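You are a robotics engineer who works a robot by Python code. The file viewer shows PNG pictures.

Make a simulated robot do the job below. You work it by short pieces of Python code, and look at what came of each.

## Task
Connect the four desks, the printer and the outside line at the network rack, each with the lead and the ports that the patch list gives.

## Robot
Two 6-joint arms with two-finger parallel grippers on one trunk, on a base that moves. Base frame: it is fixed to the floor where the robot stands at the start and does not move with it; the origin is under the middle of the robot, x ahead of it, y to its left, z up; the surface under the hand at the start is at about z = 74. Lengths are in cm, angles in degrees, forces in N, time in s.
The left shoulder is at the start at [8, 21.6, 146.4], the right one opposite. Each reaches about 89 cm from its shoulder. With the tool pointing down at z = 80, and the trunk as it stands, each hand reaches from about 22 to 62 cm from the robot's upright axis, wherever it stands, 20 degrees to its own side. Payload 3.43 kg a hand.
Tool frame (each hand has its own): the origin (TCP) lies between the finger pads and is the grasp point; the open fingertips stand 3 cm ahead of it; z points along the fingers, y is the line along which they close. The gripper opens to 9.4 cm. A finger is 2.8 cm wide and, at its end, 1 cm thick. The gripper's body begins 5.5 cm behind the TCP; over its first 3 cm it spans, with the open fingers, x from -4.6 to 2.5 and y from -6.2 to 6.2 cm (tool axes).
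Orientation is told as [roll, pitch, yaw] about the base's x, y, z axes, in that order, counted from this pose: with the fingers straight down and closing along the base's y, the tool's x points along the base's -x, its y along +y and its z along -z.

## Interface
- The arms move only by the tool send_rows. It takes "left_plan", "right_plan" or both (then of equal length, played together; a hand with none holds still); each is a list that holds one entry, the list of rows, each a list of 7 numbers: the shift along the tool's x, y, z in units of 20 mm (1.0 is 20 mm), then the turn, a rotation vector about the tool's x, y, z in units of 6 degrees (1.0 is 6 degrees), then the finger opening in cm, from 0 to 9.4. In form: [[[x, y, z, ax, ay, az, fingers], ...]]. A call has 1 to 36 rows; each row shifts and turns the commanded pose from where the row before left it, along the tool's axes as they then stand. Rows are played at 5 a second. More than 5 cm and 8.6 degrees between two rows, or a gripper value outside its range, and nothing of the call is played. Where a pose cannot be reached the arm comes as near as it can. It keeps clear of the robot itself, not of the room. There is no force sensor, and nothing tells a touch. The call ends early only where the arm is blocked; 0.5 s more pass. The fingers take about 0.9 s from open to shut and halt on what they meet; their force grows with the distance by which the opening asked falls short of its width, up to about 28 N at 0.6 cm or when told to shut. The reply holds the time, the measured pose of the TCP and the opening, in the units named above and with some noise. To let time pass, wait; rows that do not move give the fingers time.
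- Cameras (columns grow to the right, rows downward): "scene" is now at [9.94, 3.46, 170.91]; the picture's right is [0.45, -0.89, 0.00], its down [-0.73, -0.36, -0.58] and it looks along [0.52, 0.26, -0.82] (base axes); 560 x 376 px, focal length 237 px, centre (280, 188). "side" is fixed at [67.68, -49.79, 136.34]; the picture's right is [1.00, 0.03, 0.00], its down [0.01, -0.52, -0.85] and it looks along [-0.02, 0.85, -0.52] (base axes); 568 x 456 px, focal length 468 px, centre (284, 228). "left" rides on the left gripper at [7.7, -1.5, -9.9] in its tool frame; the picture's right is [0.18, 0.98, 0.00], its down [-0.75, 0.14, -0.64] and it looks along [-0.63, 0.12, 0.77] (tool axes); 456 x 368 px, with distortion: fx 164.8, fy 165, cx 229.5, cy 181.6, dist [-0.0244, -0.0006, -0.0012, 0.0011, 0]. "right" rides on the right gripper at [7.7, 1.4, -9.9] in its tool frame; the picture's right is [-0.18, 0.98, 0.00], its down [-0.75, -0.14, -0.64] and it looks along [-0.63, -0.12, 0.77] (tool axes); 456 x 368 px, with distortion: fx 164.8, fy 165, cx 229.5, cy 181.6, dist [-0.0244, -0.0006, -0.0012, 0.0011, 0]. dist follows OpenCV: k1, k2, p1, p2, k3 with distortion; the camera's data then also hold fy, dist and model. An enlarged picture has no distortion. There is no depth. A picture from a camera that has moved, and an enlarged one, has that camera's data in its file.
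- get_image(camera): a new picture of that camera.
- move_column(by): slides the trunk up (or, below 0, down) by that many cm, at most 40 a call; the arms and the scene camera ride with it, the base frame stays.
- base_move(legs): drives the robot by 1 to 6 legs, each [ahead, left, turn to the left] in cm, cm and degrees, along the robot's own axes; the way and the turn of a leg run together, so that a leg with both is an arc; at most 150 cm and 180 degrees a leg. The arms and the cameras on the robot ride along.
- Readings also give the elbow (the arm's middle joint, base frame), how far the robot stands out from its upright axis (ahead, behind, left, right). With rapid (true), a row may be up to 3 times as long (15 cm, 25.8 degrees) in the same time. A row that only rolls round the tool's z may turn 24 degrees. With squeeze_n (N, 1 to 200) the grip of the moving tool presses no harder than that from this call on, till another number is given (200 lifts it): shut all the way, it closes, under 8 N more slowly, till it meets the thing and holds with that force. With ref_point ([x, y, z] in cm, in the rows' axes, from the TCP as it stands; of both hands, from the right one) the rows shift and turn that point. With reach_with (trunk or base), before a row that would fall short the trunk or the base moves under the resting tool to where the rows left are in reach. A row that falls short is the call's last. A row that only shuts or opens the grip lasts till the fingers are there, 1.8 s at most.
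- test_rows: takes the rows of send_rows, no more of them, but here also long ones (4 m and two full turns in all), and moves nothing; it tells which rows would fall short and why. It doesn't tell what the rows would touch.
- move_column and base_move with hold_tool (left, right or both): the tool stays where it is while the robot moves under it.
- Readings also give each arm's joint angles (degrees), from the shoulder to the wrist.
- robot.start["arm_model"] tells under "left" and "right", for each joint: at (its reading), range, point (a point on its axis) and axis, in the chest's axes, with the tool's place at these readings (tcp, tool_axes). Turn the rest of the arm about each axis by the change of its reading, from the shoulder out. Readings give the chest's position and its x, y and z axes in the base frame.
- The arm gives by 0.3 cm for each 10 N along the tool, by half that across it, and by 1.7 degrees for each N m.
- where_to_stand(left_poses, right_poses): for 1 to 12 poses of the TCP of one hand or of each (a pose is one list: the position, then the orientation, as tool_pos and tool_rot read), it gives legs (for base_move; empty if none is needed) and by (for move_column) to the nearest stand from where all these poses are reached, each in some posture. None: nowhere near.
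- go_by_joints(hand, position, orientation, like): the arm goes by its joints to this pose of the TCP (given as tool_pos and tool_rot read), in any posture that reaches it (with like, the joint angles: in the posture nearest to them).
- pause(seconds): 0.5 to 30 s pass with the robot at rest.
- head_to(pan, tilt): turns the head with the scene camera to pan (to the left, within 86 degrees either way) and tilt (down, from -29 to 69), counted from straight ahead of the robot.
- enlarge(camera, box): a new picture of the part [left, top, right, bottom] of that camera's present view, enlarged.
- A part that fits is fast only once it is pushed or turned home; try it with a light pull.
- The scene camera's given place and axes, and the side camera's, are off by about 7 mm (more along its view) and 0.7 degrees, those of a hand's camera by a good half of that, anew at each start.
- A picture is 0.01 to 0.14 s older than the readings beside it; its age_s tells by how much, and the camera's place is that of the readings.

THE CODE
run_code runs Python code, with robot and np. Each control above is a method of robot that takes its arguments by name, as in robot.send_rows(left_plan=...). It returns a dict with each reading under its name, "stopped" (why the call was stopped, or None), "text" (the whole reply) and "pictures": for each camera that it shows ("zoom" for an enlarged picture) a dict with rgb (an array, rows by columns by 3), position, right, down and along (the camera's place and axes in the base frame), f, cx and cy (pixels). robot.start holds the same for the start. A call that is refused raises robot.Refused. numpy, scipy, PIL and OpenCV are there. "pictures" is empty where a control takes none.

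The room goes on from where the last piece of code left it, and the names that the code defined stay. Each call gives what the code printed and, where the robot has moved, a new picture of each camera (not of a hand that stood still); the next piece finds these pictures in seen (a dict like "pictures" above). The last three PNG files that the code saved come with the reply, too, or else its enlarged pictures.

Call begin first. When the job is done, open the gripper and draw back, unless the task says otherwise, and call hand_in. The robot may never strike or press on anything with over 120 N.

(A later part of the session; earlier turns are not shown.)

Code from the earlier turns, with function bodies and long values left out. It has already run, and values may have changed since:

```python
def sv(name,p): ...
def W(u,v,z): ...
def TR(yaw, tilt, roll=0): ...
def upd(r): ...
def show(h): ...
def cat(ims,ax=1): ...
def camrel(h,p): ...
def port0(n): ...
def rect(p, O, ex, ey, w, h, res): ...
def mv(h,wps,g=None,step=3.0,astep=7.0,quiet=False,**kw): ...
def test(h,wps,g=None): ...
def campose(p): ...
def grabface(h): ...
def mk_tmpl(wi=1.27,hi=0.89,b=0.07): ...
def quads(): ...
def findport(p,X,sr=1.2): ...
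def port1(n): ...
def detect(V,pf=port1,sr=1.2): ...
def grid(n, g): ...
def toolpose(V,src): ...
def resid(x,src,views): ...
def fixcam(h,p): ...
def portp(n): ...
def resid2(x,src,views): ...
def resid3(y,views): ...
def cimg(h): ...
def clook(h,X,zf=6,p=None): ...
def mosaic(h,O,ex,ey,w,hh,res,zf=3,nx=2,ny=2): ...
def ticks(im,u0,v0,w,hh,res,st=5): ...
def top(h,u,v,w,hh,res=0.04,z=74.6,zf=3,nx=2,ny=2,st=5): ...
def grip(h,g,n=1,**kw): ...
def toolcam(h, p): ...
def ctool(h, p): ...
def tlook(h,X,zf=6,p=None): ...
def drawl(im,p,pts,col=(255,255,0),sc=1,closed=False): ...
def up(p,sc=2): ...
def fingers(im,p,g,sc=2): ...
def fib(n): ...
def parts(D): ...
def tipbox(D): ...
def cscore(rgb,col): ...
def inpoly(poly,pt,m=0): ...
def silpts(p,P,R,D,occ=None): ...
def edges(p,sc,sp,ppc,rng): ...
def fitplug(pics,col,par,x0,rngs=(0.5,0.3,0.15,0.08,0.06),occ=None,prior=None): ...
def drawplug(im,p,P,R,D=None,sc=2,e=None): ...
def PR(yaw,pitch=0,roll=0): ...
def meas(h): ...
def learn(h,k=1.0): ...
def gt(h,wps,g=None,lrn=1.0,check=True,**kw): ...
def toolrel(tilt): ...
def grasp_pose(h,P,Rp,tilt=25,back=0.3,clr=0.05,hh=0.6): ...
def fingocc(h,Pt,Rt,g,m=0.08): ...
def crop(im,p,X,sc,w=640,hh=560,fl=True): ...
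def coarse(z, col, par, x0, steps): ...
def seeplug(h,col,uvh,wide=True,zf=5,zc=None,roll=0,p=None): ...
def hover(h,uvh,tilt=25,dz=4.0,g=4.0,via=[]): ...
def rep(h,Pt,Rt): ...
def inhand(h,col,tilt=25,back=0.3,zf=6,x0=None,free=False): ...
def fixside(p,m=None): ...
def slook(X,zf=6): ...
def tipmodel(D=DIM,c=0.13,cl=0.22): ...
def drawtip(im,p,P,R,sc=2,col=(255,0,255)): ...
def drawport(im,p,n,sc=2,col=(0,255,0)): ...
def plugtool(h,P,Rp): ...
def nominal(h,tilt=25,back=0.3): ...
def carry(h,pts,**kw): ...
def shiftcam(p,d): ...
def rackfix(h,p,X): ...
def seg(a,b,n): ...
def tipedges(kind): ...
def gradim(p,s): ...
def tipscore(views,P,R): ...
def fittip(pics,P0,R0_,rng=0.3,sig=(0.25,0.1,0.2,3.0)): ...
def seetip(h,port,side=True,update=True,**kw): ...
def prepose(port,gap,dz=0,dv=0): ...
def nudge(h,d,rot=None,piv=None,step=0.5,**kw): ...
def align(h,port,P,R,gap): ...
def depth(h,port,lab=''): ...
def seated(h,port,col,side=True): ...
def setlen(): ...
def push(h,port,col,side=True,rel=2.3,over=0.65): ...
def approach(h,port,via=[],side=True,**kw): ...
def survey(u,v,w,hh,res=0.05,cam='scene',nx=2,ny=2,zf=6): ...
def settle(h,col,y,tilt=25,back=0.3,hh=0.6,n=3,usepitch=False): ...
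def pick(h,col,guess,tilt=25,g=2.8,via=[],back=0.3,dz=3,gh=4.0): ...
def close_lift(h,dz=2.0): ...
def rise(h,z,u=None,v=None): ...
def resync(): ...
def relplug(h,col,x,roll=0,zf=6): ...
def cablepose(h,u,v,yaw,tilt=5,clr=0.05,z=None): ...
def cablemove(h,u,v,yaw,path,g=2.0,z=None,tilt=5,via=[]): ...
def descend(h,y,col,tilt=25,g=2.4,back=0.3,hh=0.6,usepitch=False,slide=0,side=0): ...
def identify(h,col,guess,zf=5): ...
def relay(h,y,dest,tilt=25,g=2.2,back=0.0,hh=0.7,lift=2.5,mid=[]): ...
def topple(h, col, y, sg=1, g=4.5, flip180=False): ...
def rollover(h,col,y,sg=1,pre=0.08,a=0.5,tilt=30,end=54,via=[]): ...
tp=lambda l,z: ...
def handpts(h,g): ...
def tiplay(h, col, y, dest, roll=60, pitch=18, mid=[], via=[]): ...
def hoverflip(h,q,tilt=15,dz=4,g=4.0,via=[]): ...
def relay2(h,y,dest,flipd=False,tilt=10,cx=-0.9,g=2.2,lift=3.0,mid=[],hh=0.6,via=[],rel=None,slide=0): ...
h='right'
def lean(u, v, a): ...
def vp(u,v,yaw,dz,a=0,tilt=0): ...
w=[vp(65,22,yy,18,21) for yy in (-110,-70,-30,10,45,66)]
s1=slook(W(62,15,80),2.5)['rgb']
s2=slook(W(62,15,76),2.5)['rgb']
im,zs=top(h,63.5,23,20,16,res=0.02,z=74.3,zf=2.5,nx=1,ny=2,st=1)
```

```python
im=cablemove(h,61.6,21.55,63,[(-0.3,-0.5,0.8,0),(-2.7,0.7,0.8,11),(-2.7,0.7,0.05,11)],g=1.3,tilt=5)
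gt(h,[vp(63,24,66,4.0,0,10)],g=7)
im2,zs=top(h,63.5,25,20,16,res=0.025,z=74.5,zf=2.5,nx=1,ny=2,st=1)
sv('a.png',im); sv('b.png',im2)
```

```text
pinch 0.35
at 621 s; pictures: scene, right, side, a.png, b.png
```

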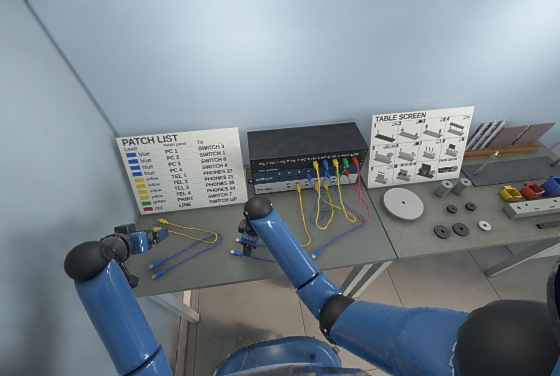

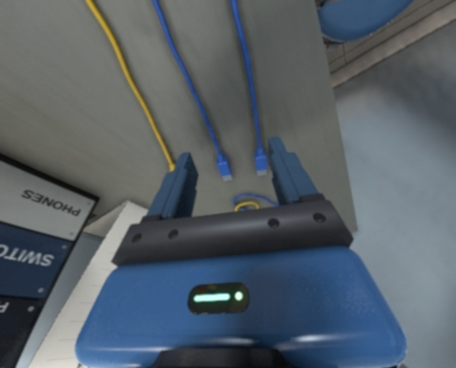

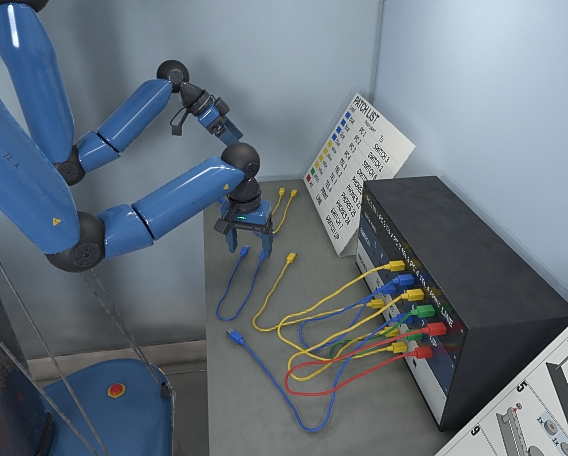

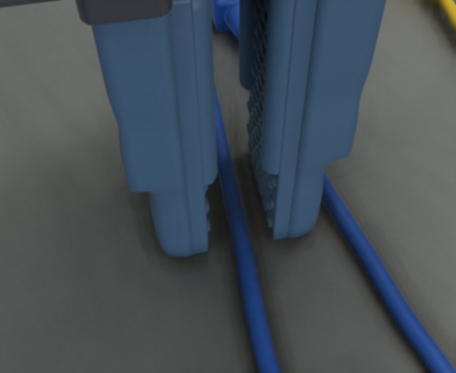

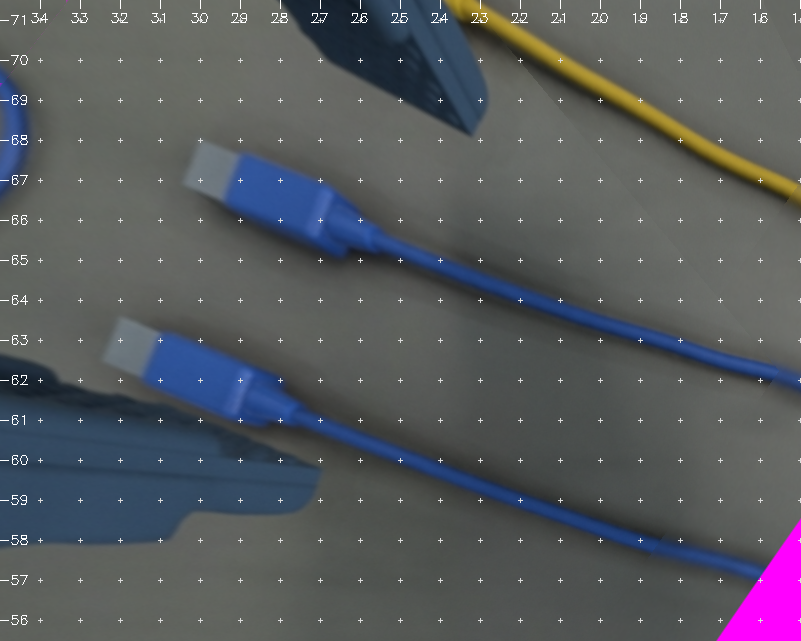

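```python
y,im,ok=pick(h,'b',np.array([66.8,28.6,66.]),g=2.4,back=0.35)
print(y,ok); sv('a.png',im)
```

```text
plug [66.6 28.6 68.2] 0.007 [(90, 90)] | free [66.69 28.78 68.66 74.38  1.37  0.05] 0.004
  plug [66.74 28.67 68.96 74.44  1.22  0.62] 0.001 [(81, 81)] err [-0.1   0.   -0.05] yaw 0.1
[66.74 28.67 68.96 74.44  1.22  0.62] True
at 625 s; pictures: scene, right, side, a.png
```

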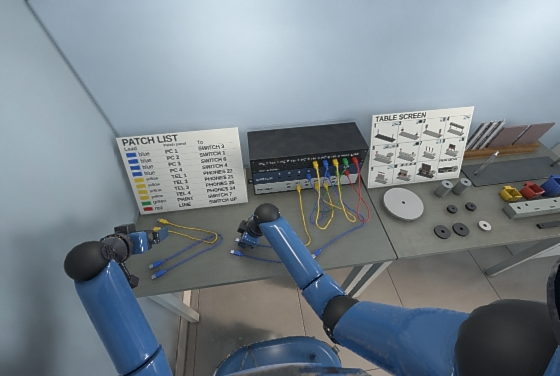

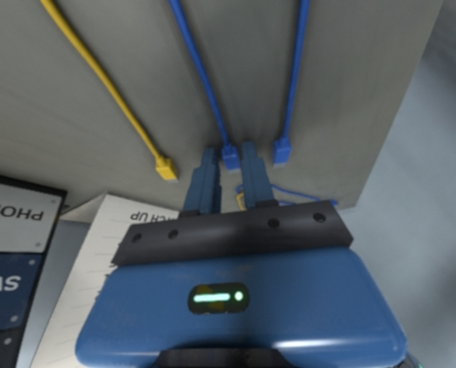

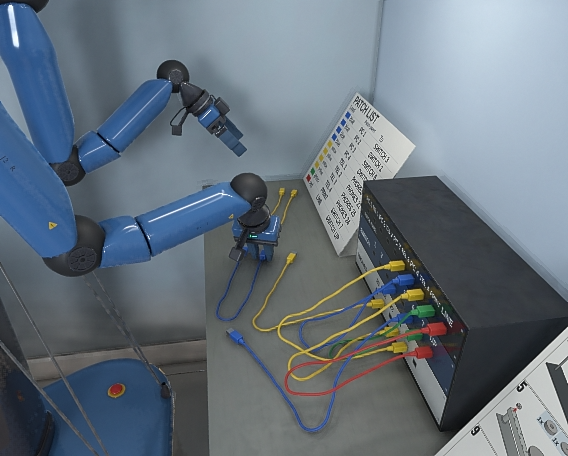

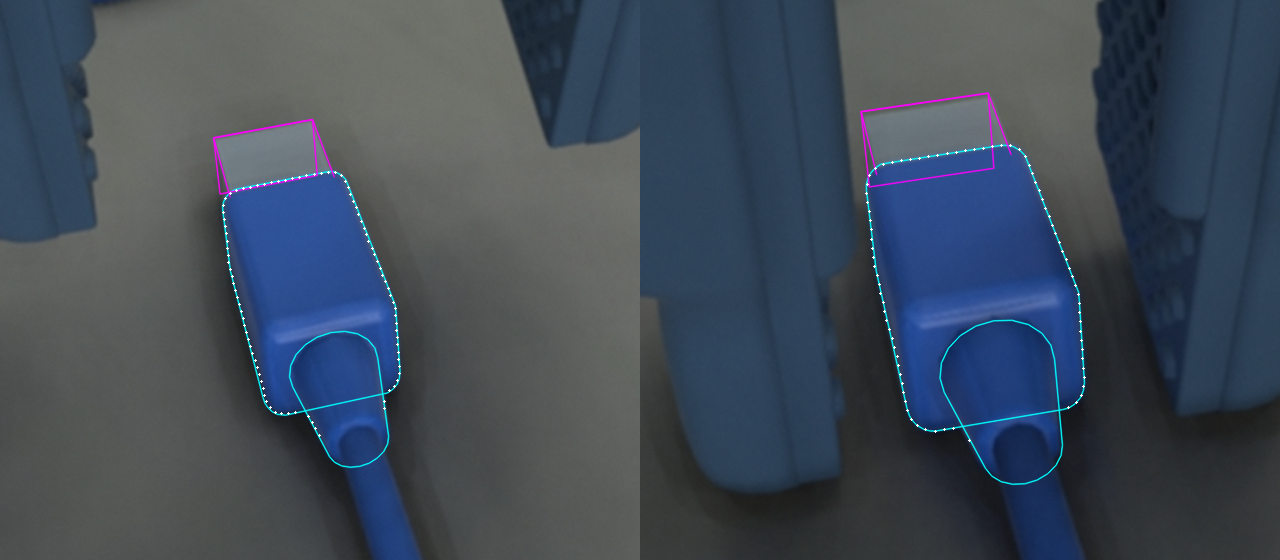

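```python
w=close_lift(h)
if 1.2<w<1.4:
    im2=approach(h,'S3',via=[(68,27.5,80,64),(74,22,83,45),(79.5,14,84,22),(82.5,6.5,84,5)])
    sv('a.png',im2)
```

```text
grip 1.3
 ports 5 0.08 camfix [ 0.12 -0.05  0.04] | fit [ 0.01 -0.01  0.05  0.34] 54.3 | tip-port [-0.63  0.21  0.02] yaw,pitch,roll [ 0.32  0.16 -0.07]
 ports 5 0.11 camfix [0.04 0.08 0.07] | fit [-0.02 -0.02  0.07  0.2 ] 51.3 | tip-port [-0.54  0.04 -0.01] yaw,pitch,roll [-0.23  0.08 -0.04]
at 632 s; pictures: scene, right, side, a.png
```

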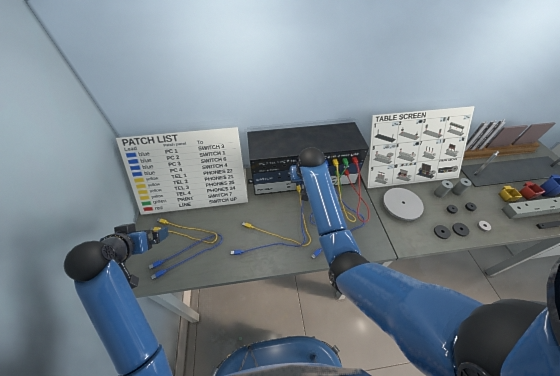

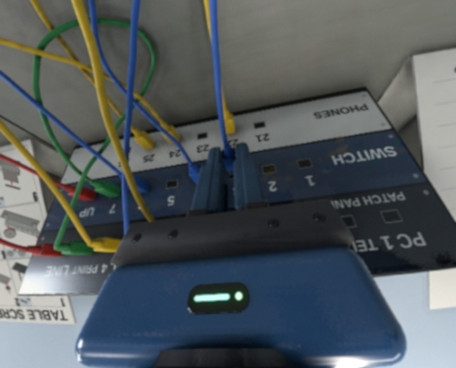

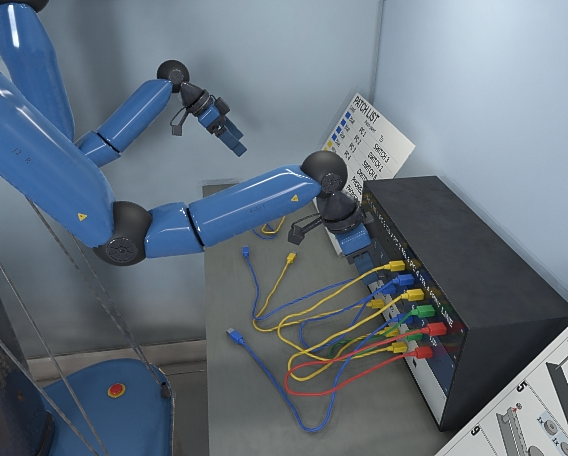

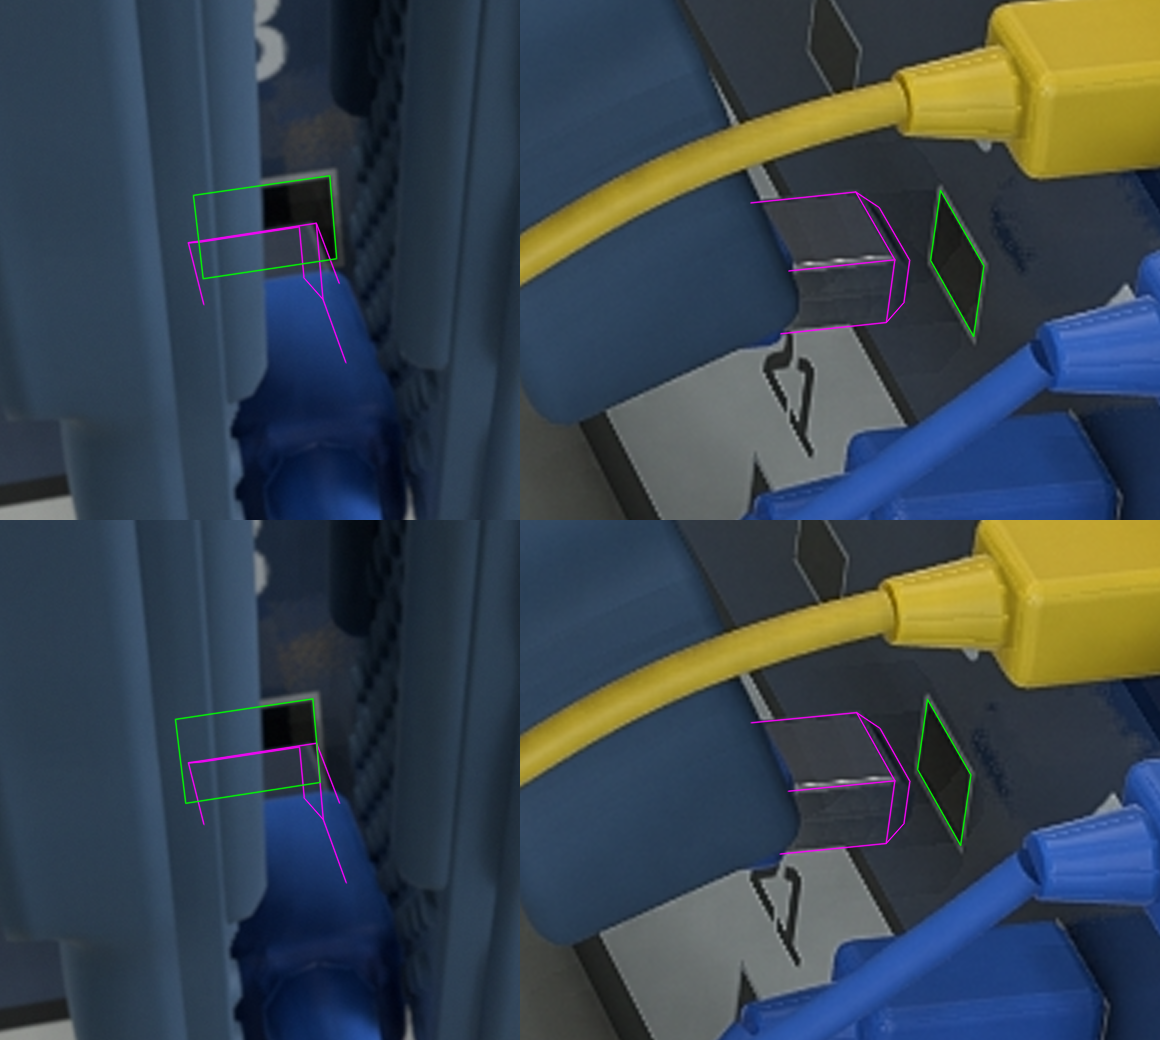

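```python
im3=push(h,'S3','b',rel=2.1)
sv('a.png',im3)
```

```text
start shoulder-port [-1.89  0.05 -0.02] [-0.23  0.08 -0.04] n 5 grip 1.3
  cmd -0.85 shoulder-port [-0.96 -0.03  0.04] [-0.27 -0.13 -0.07] n 4 grip 1.3
  cmd 0.65 shoulder-port [-0.05 -0.01  0.04] [-0.29 -0.72 -0.19] n 3 grip 1.3
  pull -0.38 shoulder-port [-0.06 -0.01  0.02] [-0.17  0.15 -0.04] n 3 grip 1.3
 seated S3 [ 0.02  0.01  0.02 -0.38] 0.003 [(86, 86), (103, 103)]
at 640 s; pictures: scene, right, side, a.png
```

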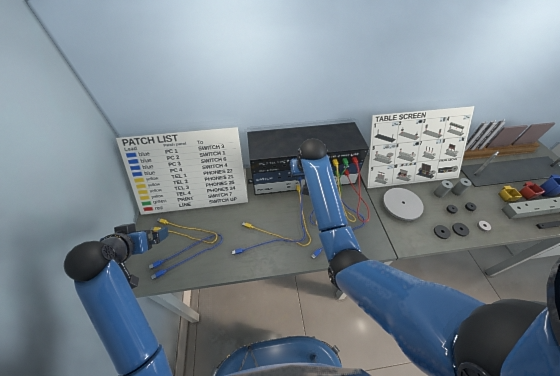

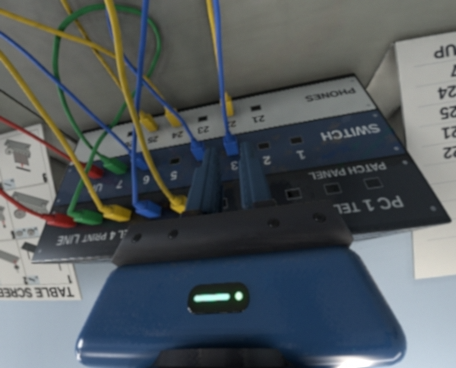

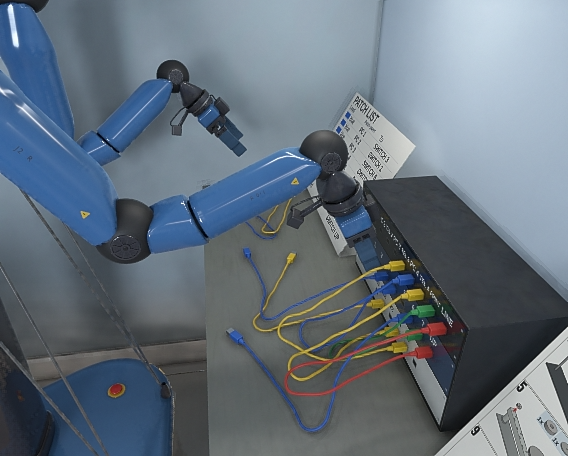

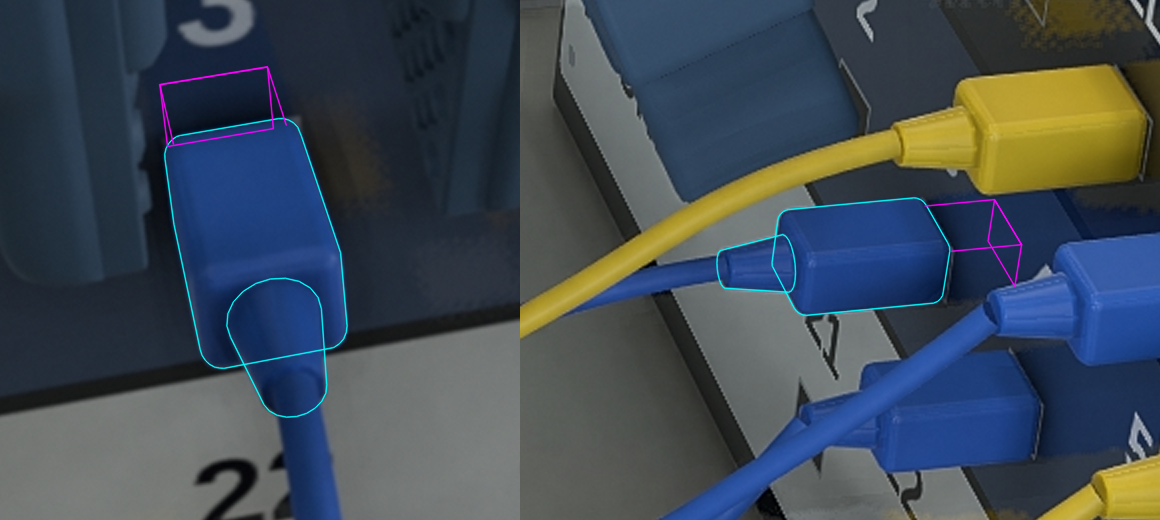

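```python
gt(h,[(W(79,8,92),TR(0,25)),(W(70,18,93),TR(20,20))])
gt(h,[(W(63,23,87),TR(60,18))],g=7.0)
im,zs=top(h,66,22,40,26,res=0.04,nx=2,ny=2)
sv('a.png',im)
```

```text
at 644 s; pictures: scene, right, side, a.png
```

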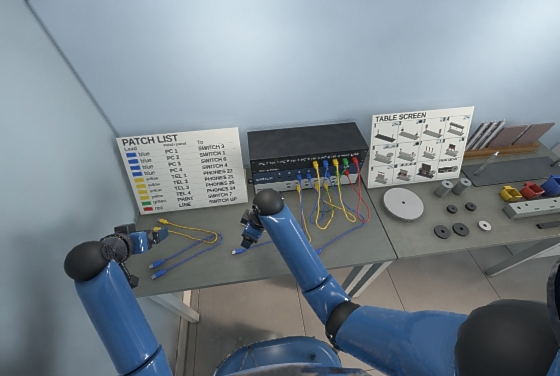

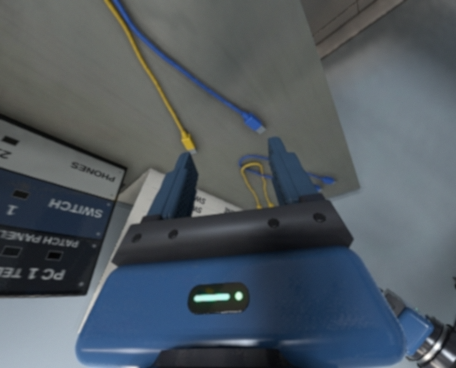

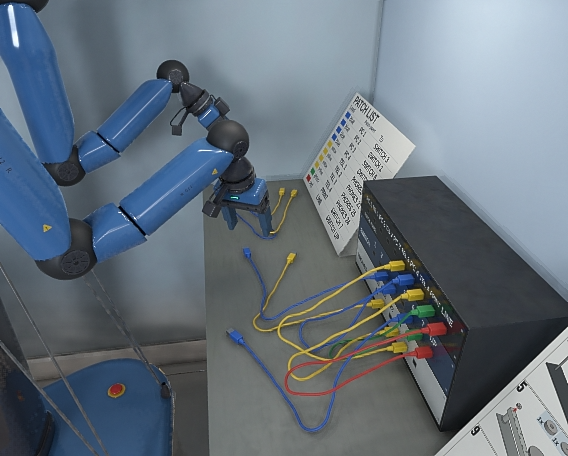

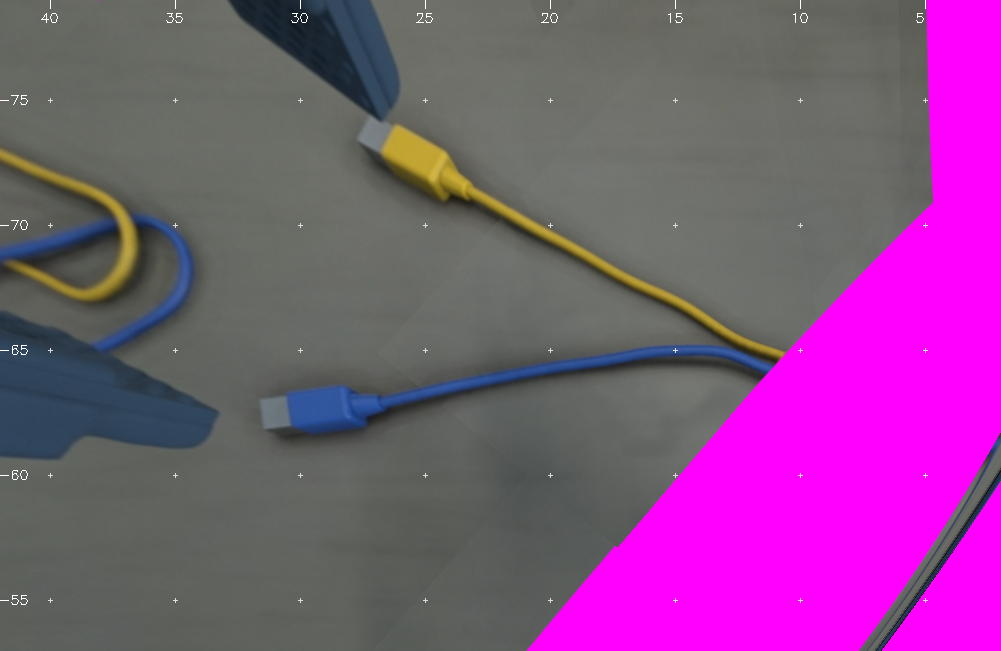

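```python
y,im,ok=pick(h,'b',np.array([62.5,30.0,95.]),g=2.4,back=0.35)
print(y,ok); sv('a.png',im)
```

```text
plug [62.57 29.97 97.34] 0.006 [(88, 88)] | free [62.56 30.13 97.6  74.41  0.56  0.12] 0.004
  plug [62.47 30.05 97.68 74.41  0.92  0.49] 0.001 [(81, 81)] err [-0.01  0.03 -0.05] yaw 0.3
[62.47 30.05 97.68 74.41  0.92  0.49] True
at 647 s; pictures: scene, right, side, a.png
```

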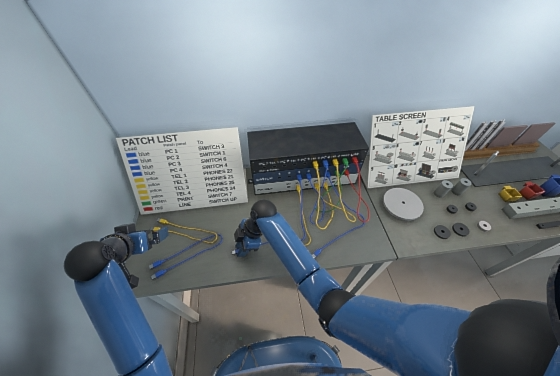

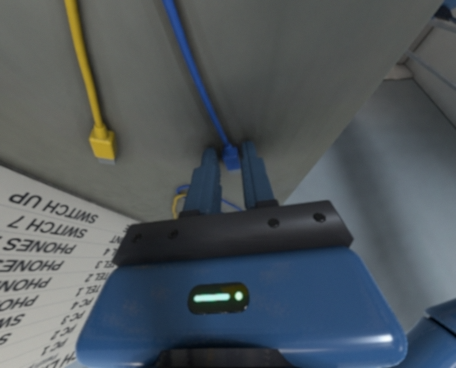

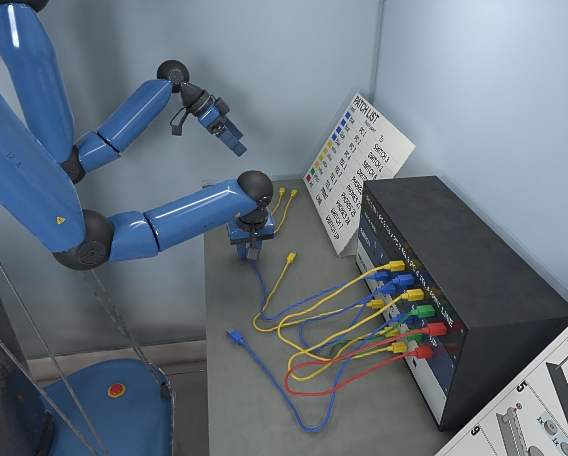

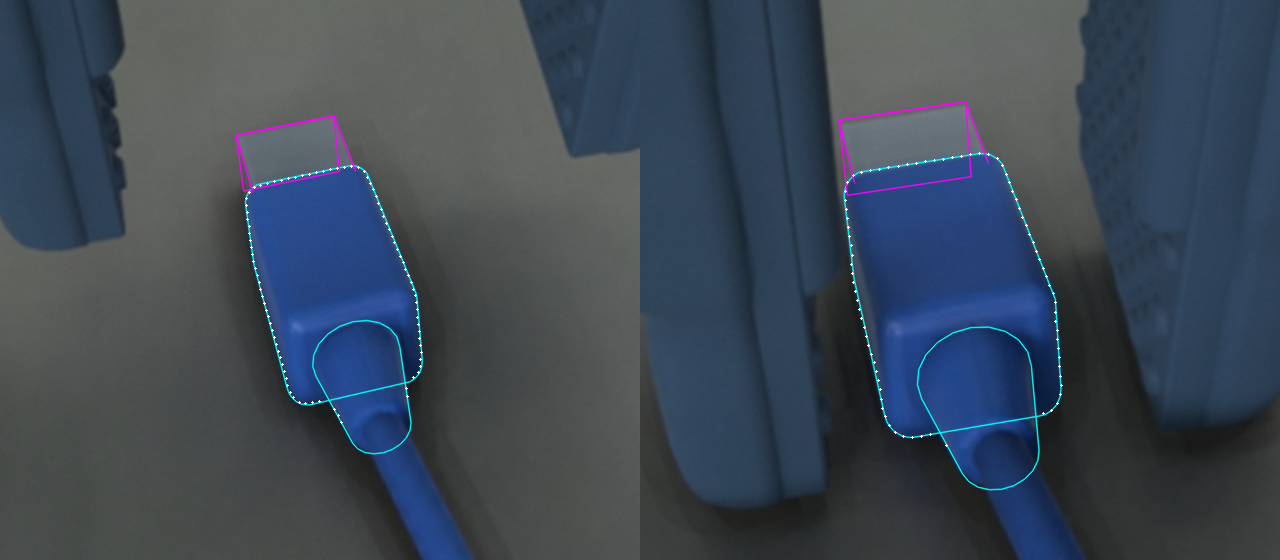

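```python
w=close_lift(h)
if 1.2<w<1.4:
    im2=approach(h,'PC1',via=[(64,29,81,88),(70,26,87,55),(77,21,90,22),(81.5,17.5,90.5,4)])
    sv('a.png',im2)
```

```text
grip 1.3
 ports 4 0.12 camfix [0.2  0.03 0.03] | fit [ 0.09 -0.01 -0.02 -0.37] 53.2 | tip-port [-0.8   0.21  0.07] yaw,pitch,roll [ 0.33 -0.38 -0.04]
 ports 4 0.09 camfix [0.06 0.13 0.02] | fit [ 0.01 -0.03 -0.    0.04] 52.2 | tip-port [-0.63  0.02  0.03] yaw,pitch,roll [-0.25  0.54 -0.12]
at 655 s; pictures: scene, right, side, a.png
```

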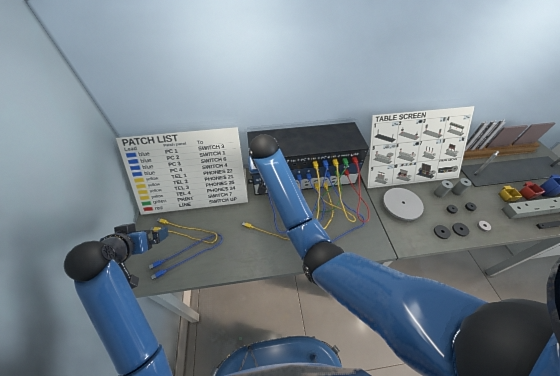

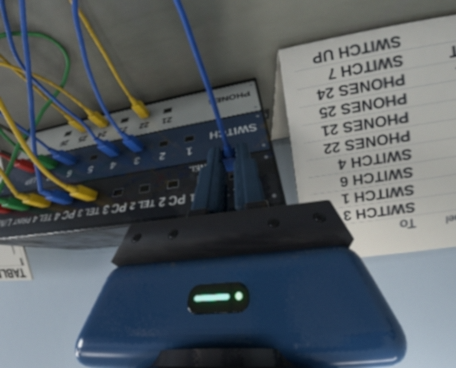

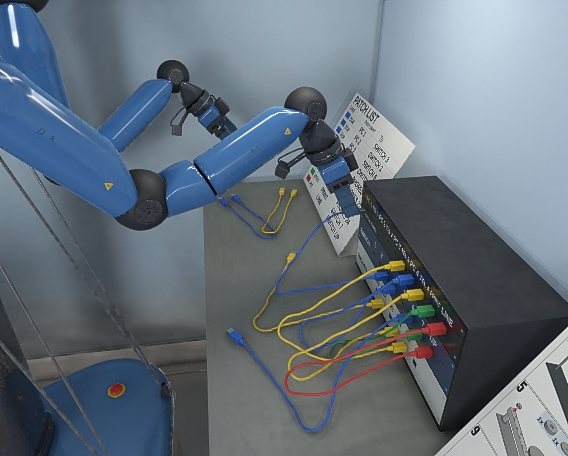

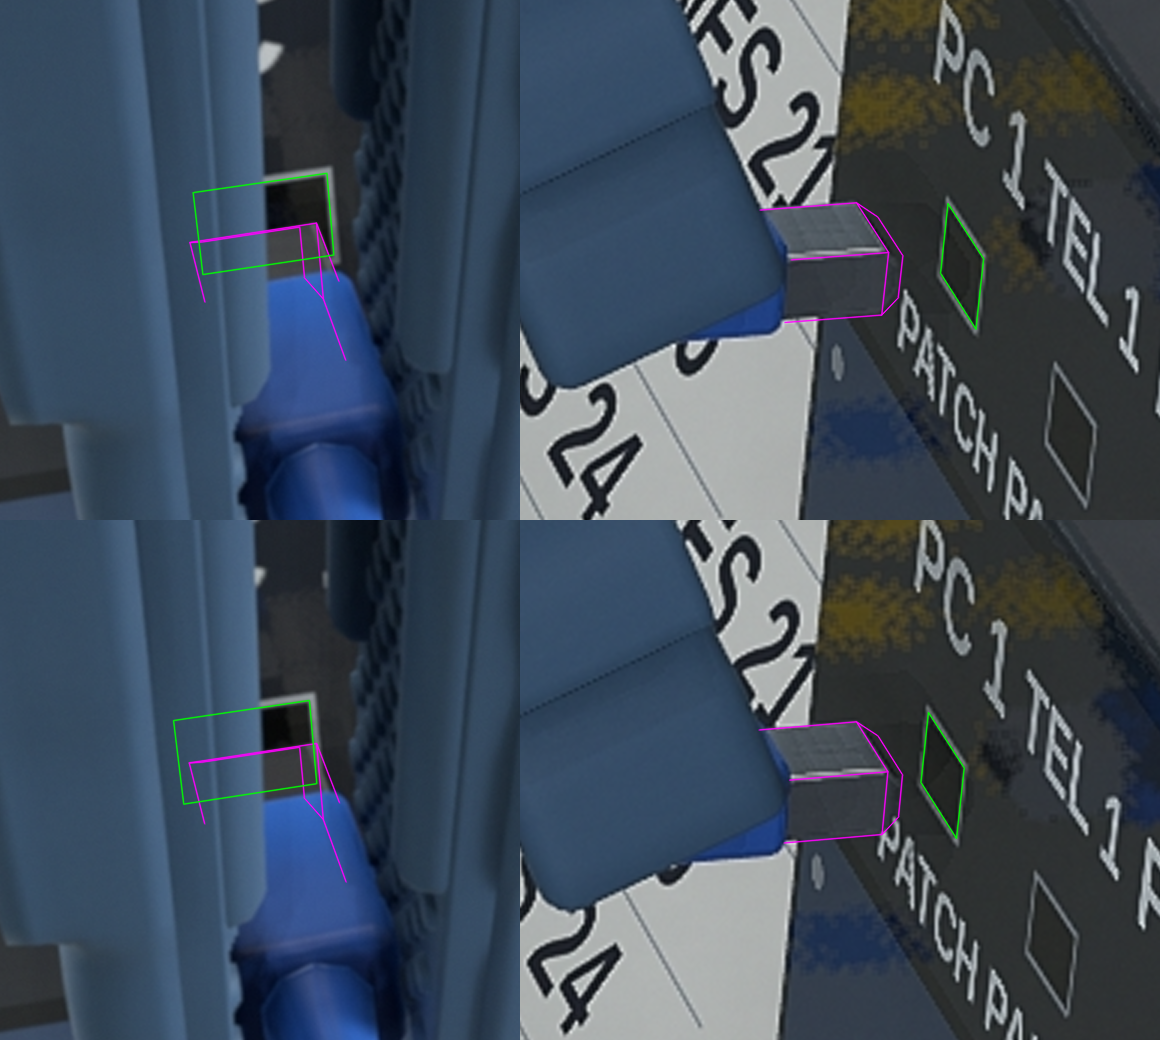

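```python
im3=push(h,'PC1','b',rel=2.2)
sv('a.png',im3)
```

```text
start shoulder-port [-1.96  0.03 -0.02] [-0.25  0.54 -0.12] n 4 grip 1.29
  cmd -0.85 shoulder-port [-0.92 -0.02 -0.02] [-0.19  0.43 -0.12] n 4 grip 1.29
  cmd 0.65 shoulder-port [-0.02 -0.01  0.  ] [-0.13 -0.09 -0.21] n 4 grip 1.29
  pull -0.35 shoulder-port [-0.01 -0.01 -0.01] [-0.28  0.8  -0.08] n 4 grip 1.29
 seated PC1 [ 0.   -0.01  0.   -0.03] 0.006 [(84, 84), (101, 101)]
at 663 s; pictures: scene, right, side, a.png
```

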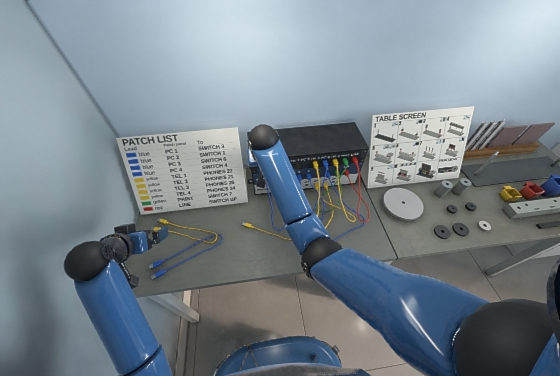

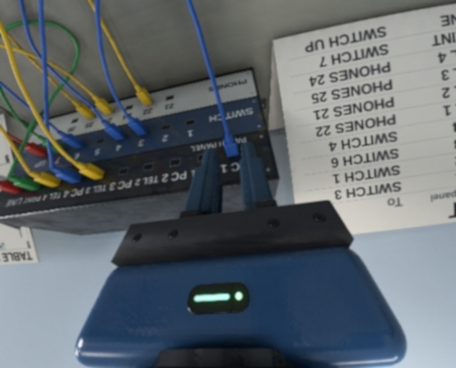

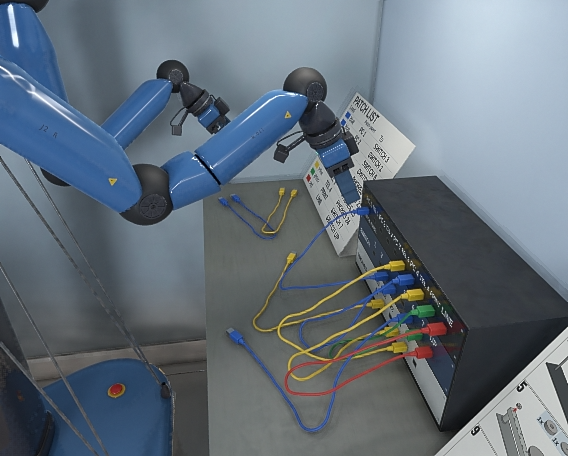

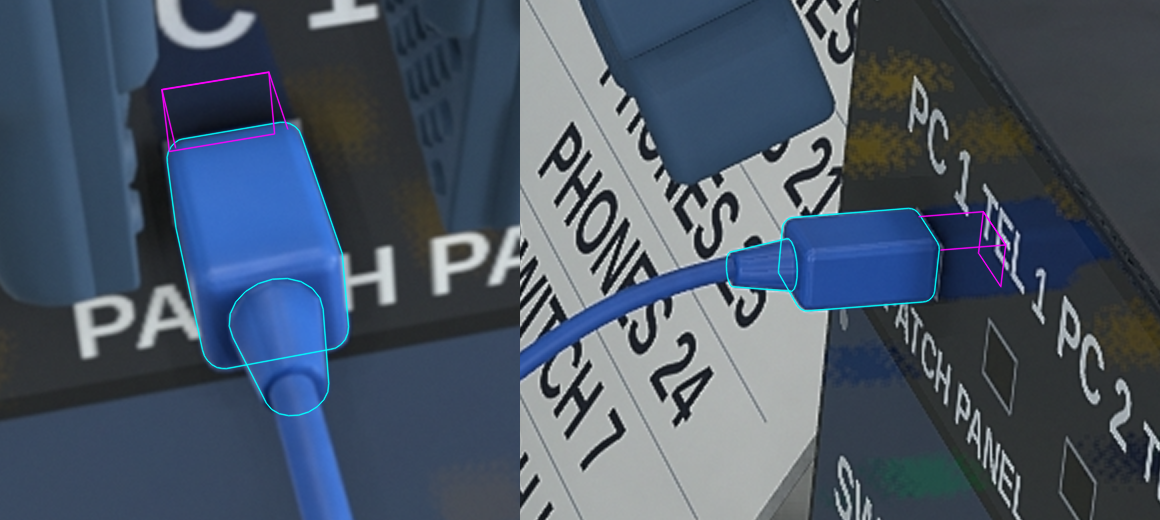

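```python
gt(h,[(W(76,15,99),TR(0,25)),(W(66,2,97),TR(0,25)),(W(61,-4,92),TR(0,22))],g=9.0)
im,zs=top(h,70,-4,48,36,res=0.04,z=76,nx=2,ny=2)
sv('a.png',im); sv('b.png',up(slook(W(72,-8,79),3.2)))
```

```text
at 666 s; pictures: scene, right, side, a.png, b.png
```

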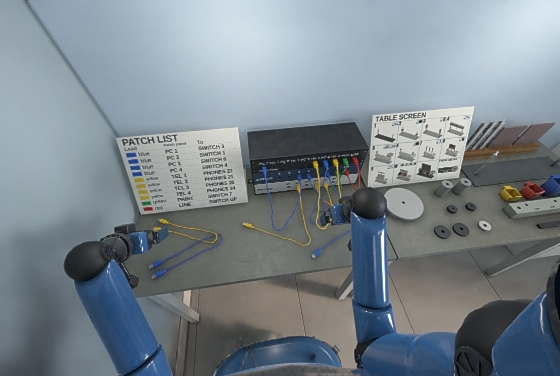

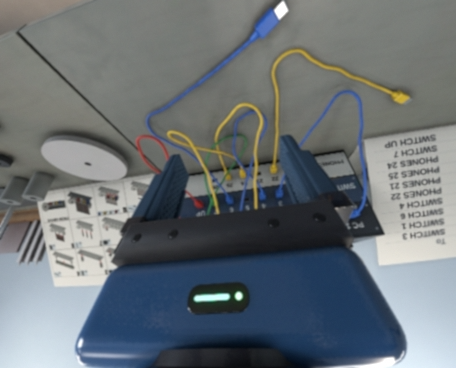

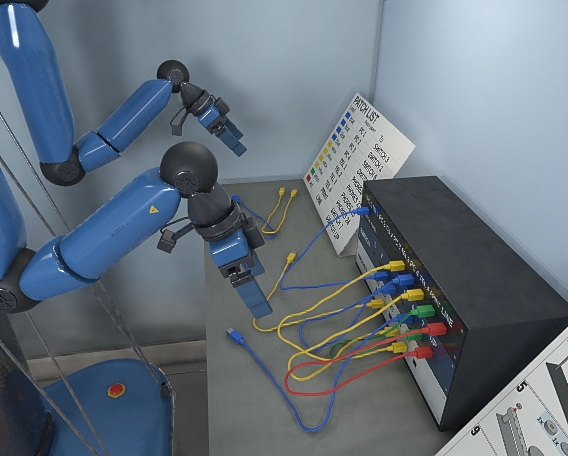

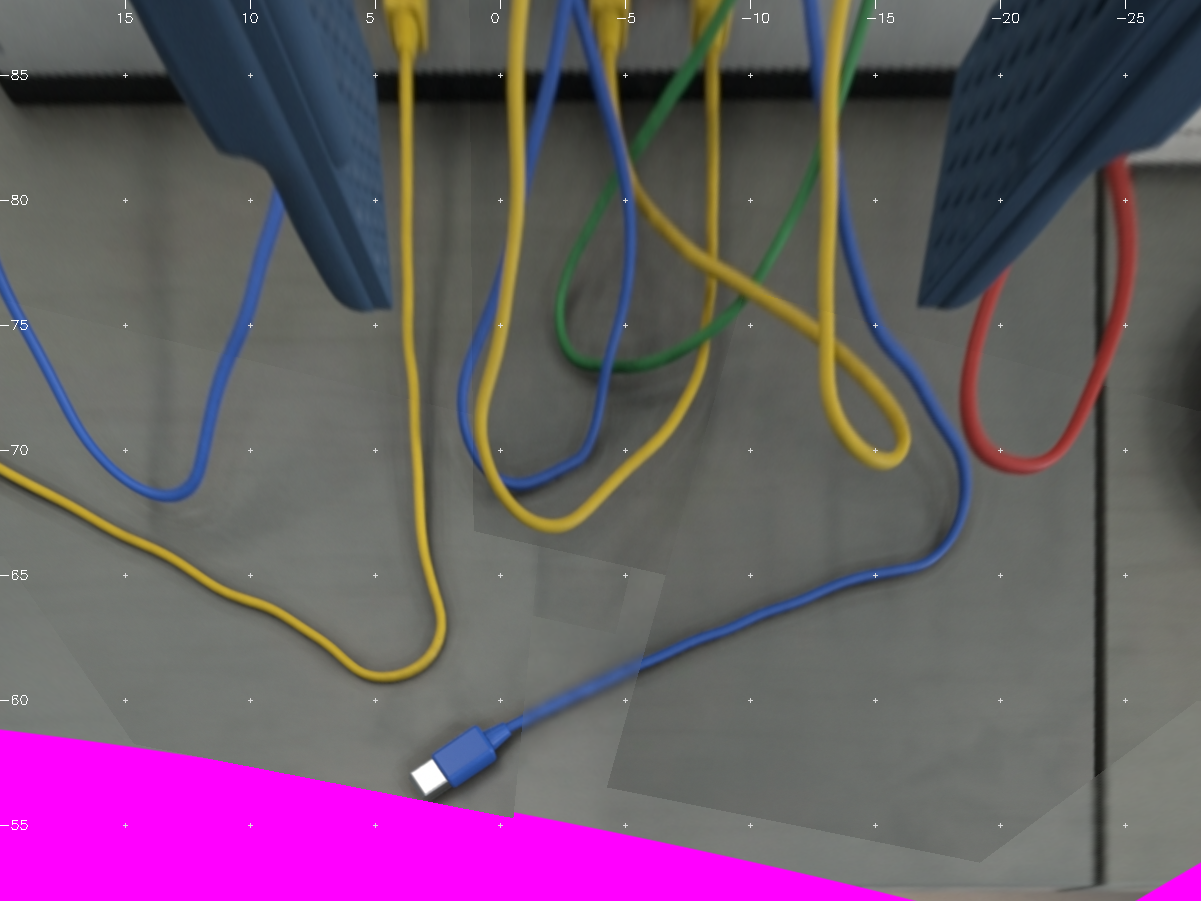

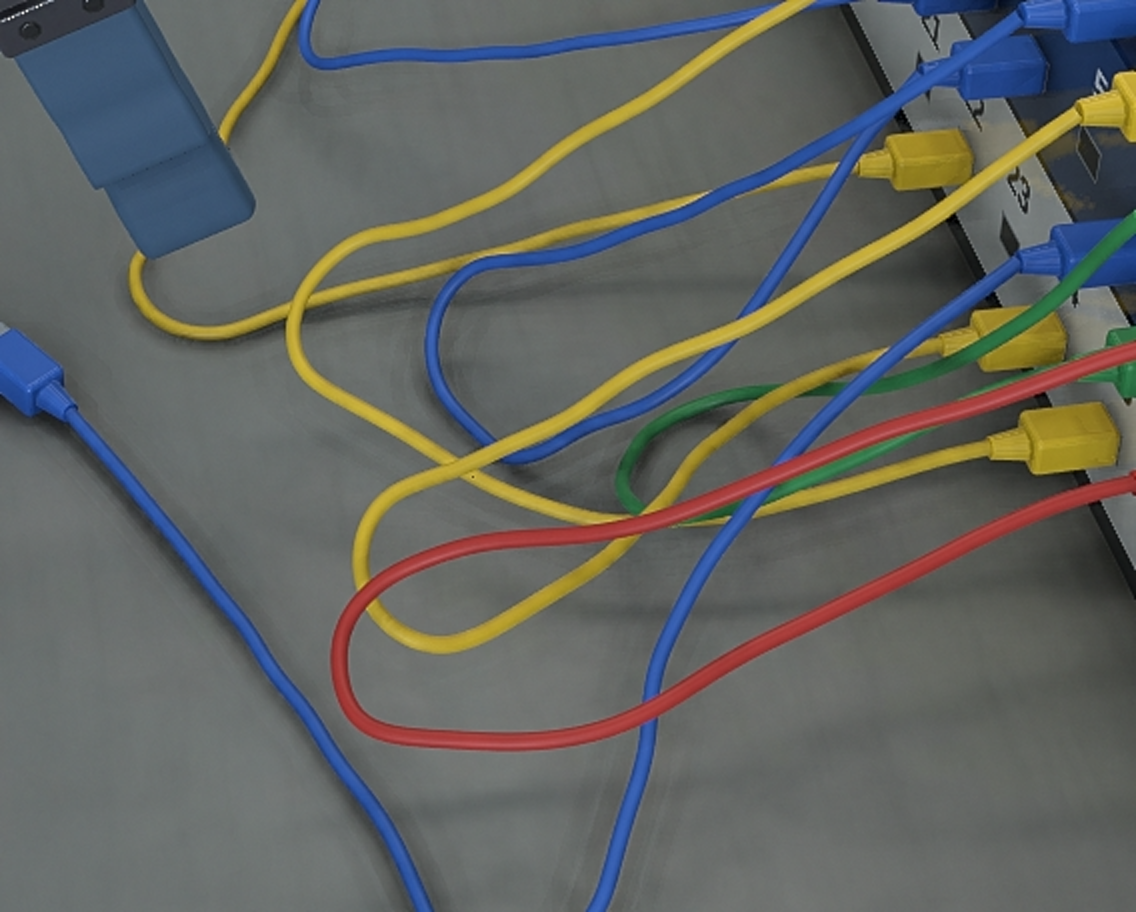

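```python
y,im,ok=pick(h,'b',np.array([57.6,2.2,120.]),g=2.4,back=0.35,via=[(W(59,-1,90),TR(50,18))])
print(y,ok); sv('a.png',im)
```

```text
Traceback (most recent call last):
  File "code41", line 33, in pick
    p=hover(h,guess,tilt=tilt,g=gh,dz=dz,via=via)
  File "code23", line 69, in hover
    return gt(h,via+[(P+[0,0,dz],R)],g=g)
  File "code23", line 16, in gt
    (go if check else mv)(h,w,g,quiet=True,**kw)
    ~~~~~~~~~~~~~~~~~~~~~^^^^^^^^^^^^^^^^^^^^^^^
  File "code9", line 5, in go
    if 'every row is in reach' not in t['text']: raise NoGo(t['text'])
                                                 ^^^^^^^^^^^^^^^^^^^^^
NoGo: right hand would fall short: row 8, 9, 10, 11 (row 8: joint 5 at its end (1 is at the shoulder); short by 0.2 cm and 3.0 degrees; the last pose is in reach with the trunk moved by 5.0 cm; with reach_with the robot looks for a place from which the rows are in reach)
at 666 s; pictures: scene, side
```

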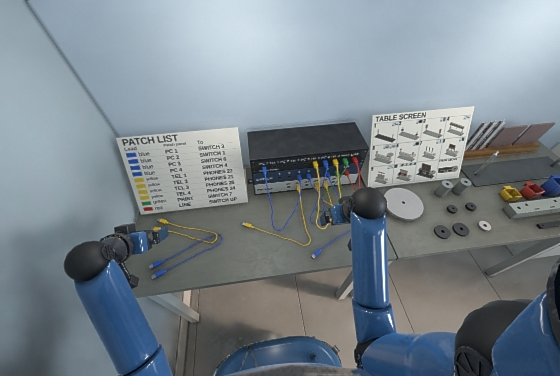

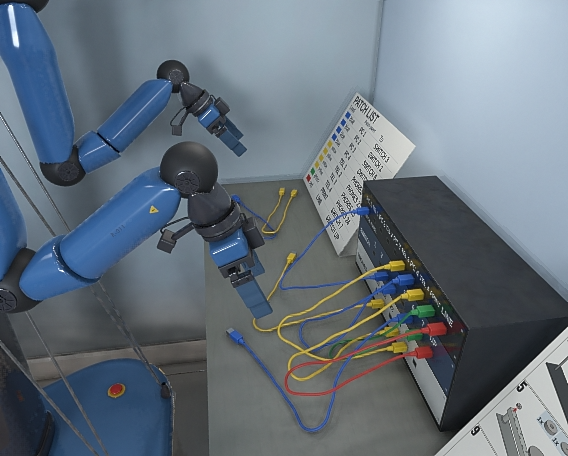

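```python
r=robot.move_column(by=8); upd(r); resync(); show(h); show('left')
y,im,ok=pick(h,'b',np.array([57.6,2.2,120.]),g=2.4,back=0.35,via=[(W(59,-1,92),TR(50,18)),(W(59,-1,87),TR(100,20))])
print(y,ok); sv('a.png',im)
```

```text
right uvz [61.29 -4.15 99.84] rpy [ -0.3 -22.2  -0. ] g 9.03 q [5.6, -1.5, 0.0, 129.9, 1.7, -106.4, -4.2]
left uvz [ 61.99  52.79 102.26] rpy [ -0.2 -40.1   0.4] g 9.42 q [23.1, -5.9, 0.0, 132.3, 14.9, -88.8, -18.5]
 plug [ 57.56   2.68 123.84] 0.004 [(89, 89)] | free [ 57.56   2.66 123.81  74.54   0.06   0.16] 0.003
  plug [ 57.63   2.66 124.33  74.47   0.69   0.5 ] 0.001 [(81, 81)] err [-0.03  0.01 -0.03] yaw 0.2
[ 57.63   2.66 124.33  74.47   0.69   0.5 ] True
at 674 s; pictures: scene, right, left, side, a.png
```

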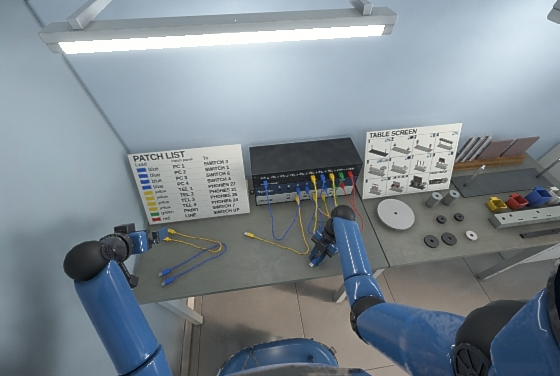

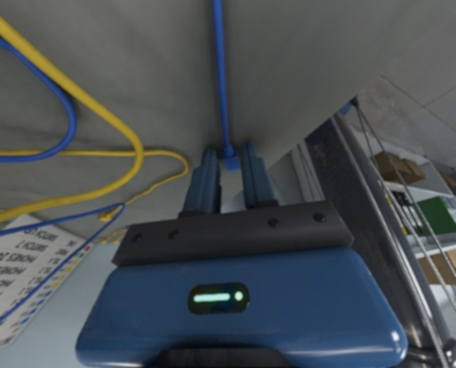

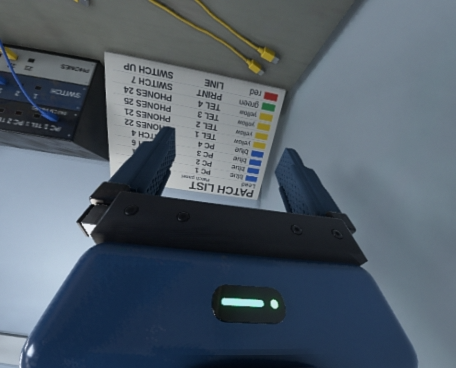

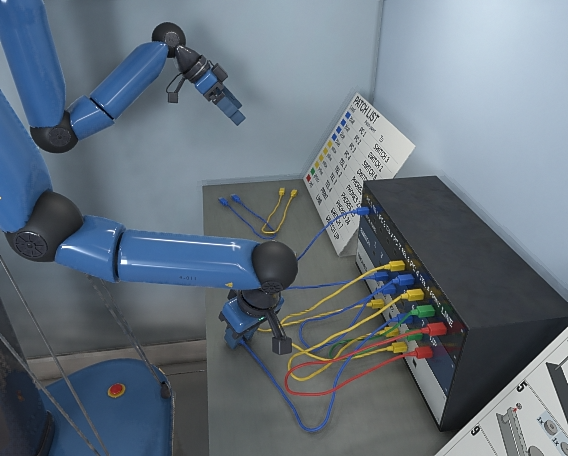

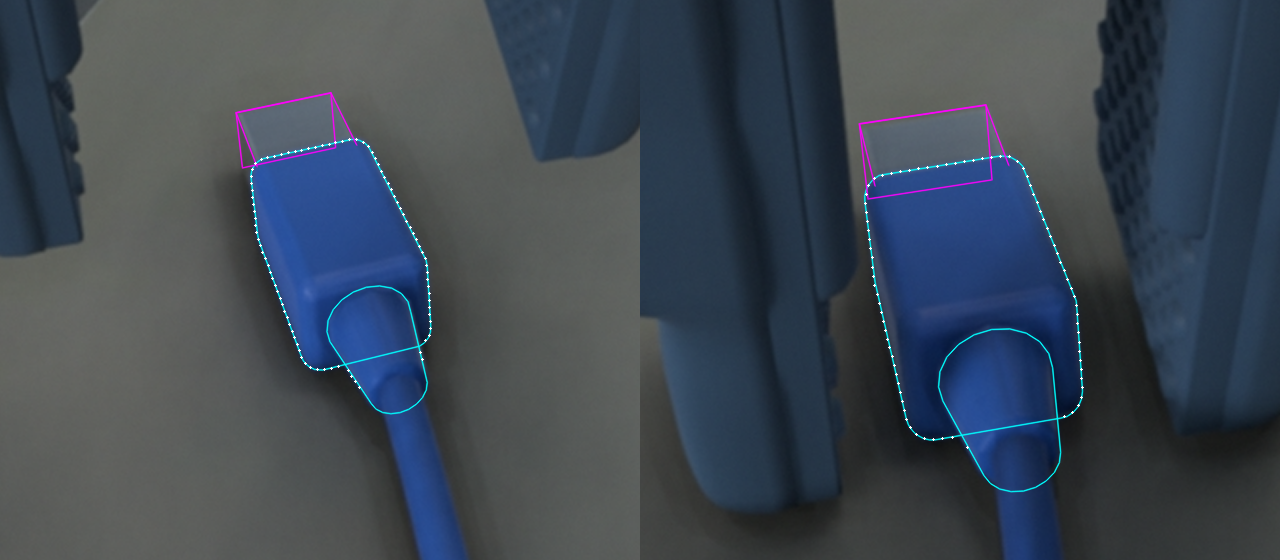

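```python
w=close_lift(h)
if 1.2<w<1.4:
    carry(h,[(58.5,4,80,105),(62,5,86,65),(69,4,91,28),(75,2.5,92,8)],step=1.2)
    sv('a.png',up(slook(W(72,-5,82),2.8)))
```

```text
grip 1.31
at 681 s; pictures: scene, right, side, a.png
```

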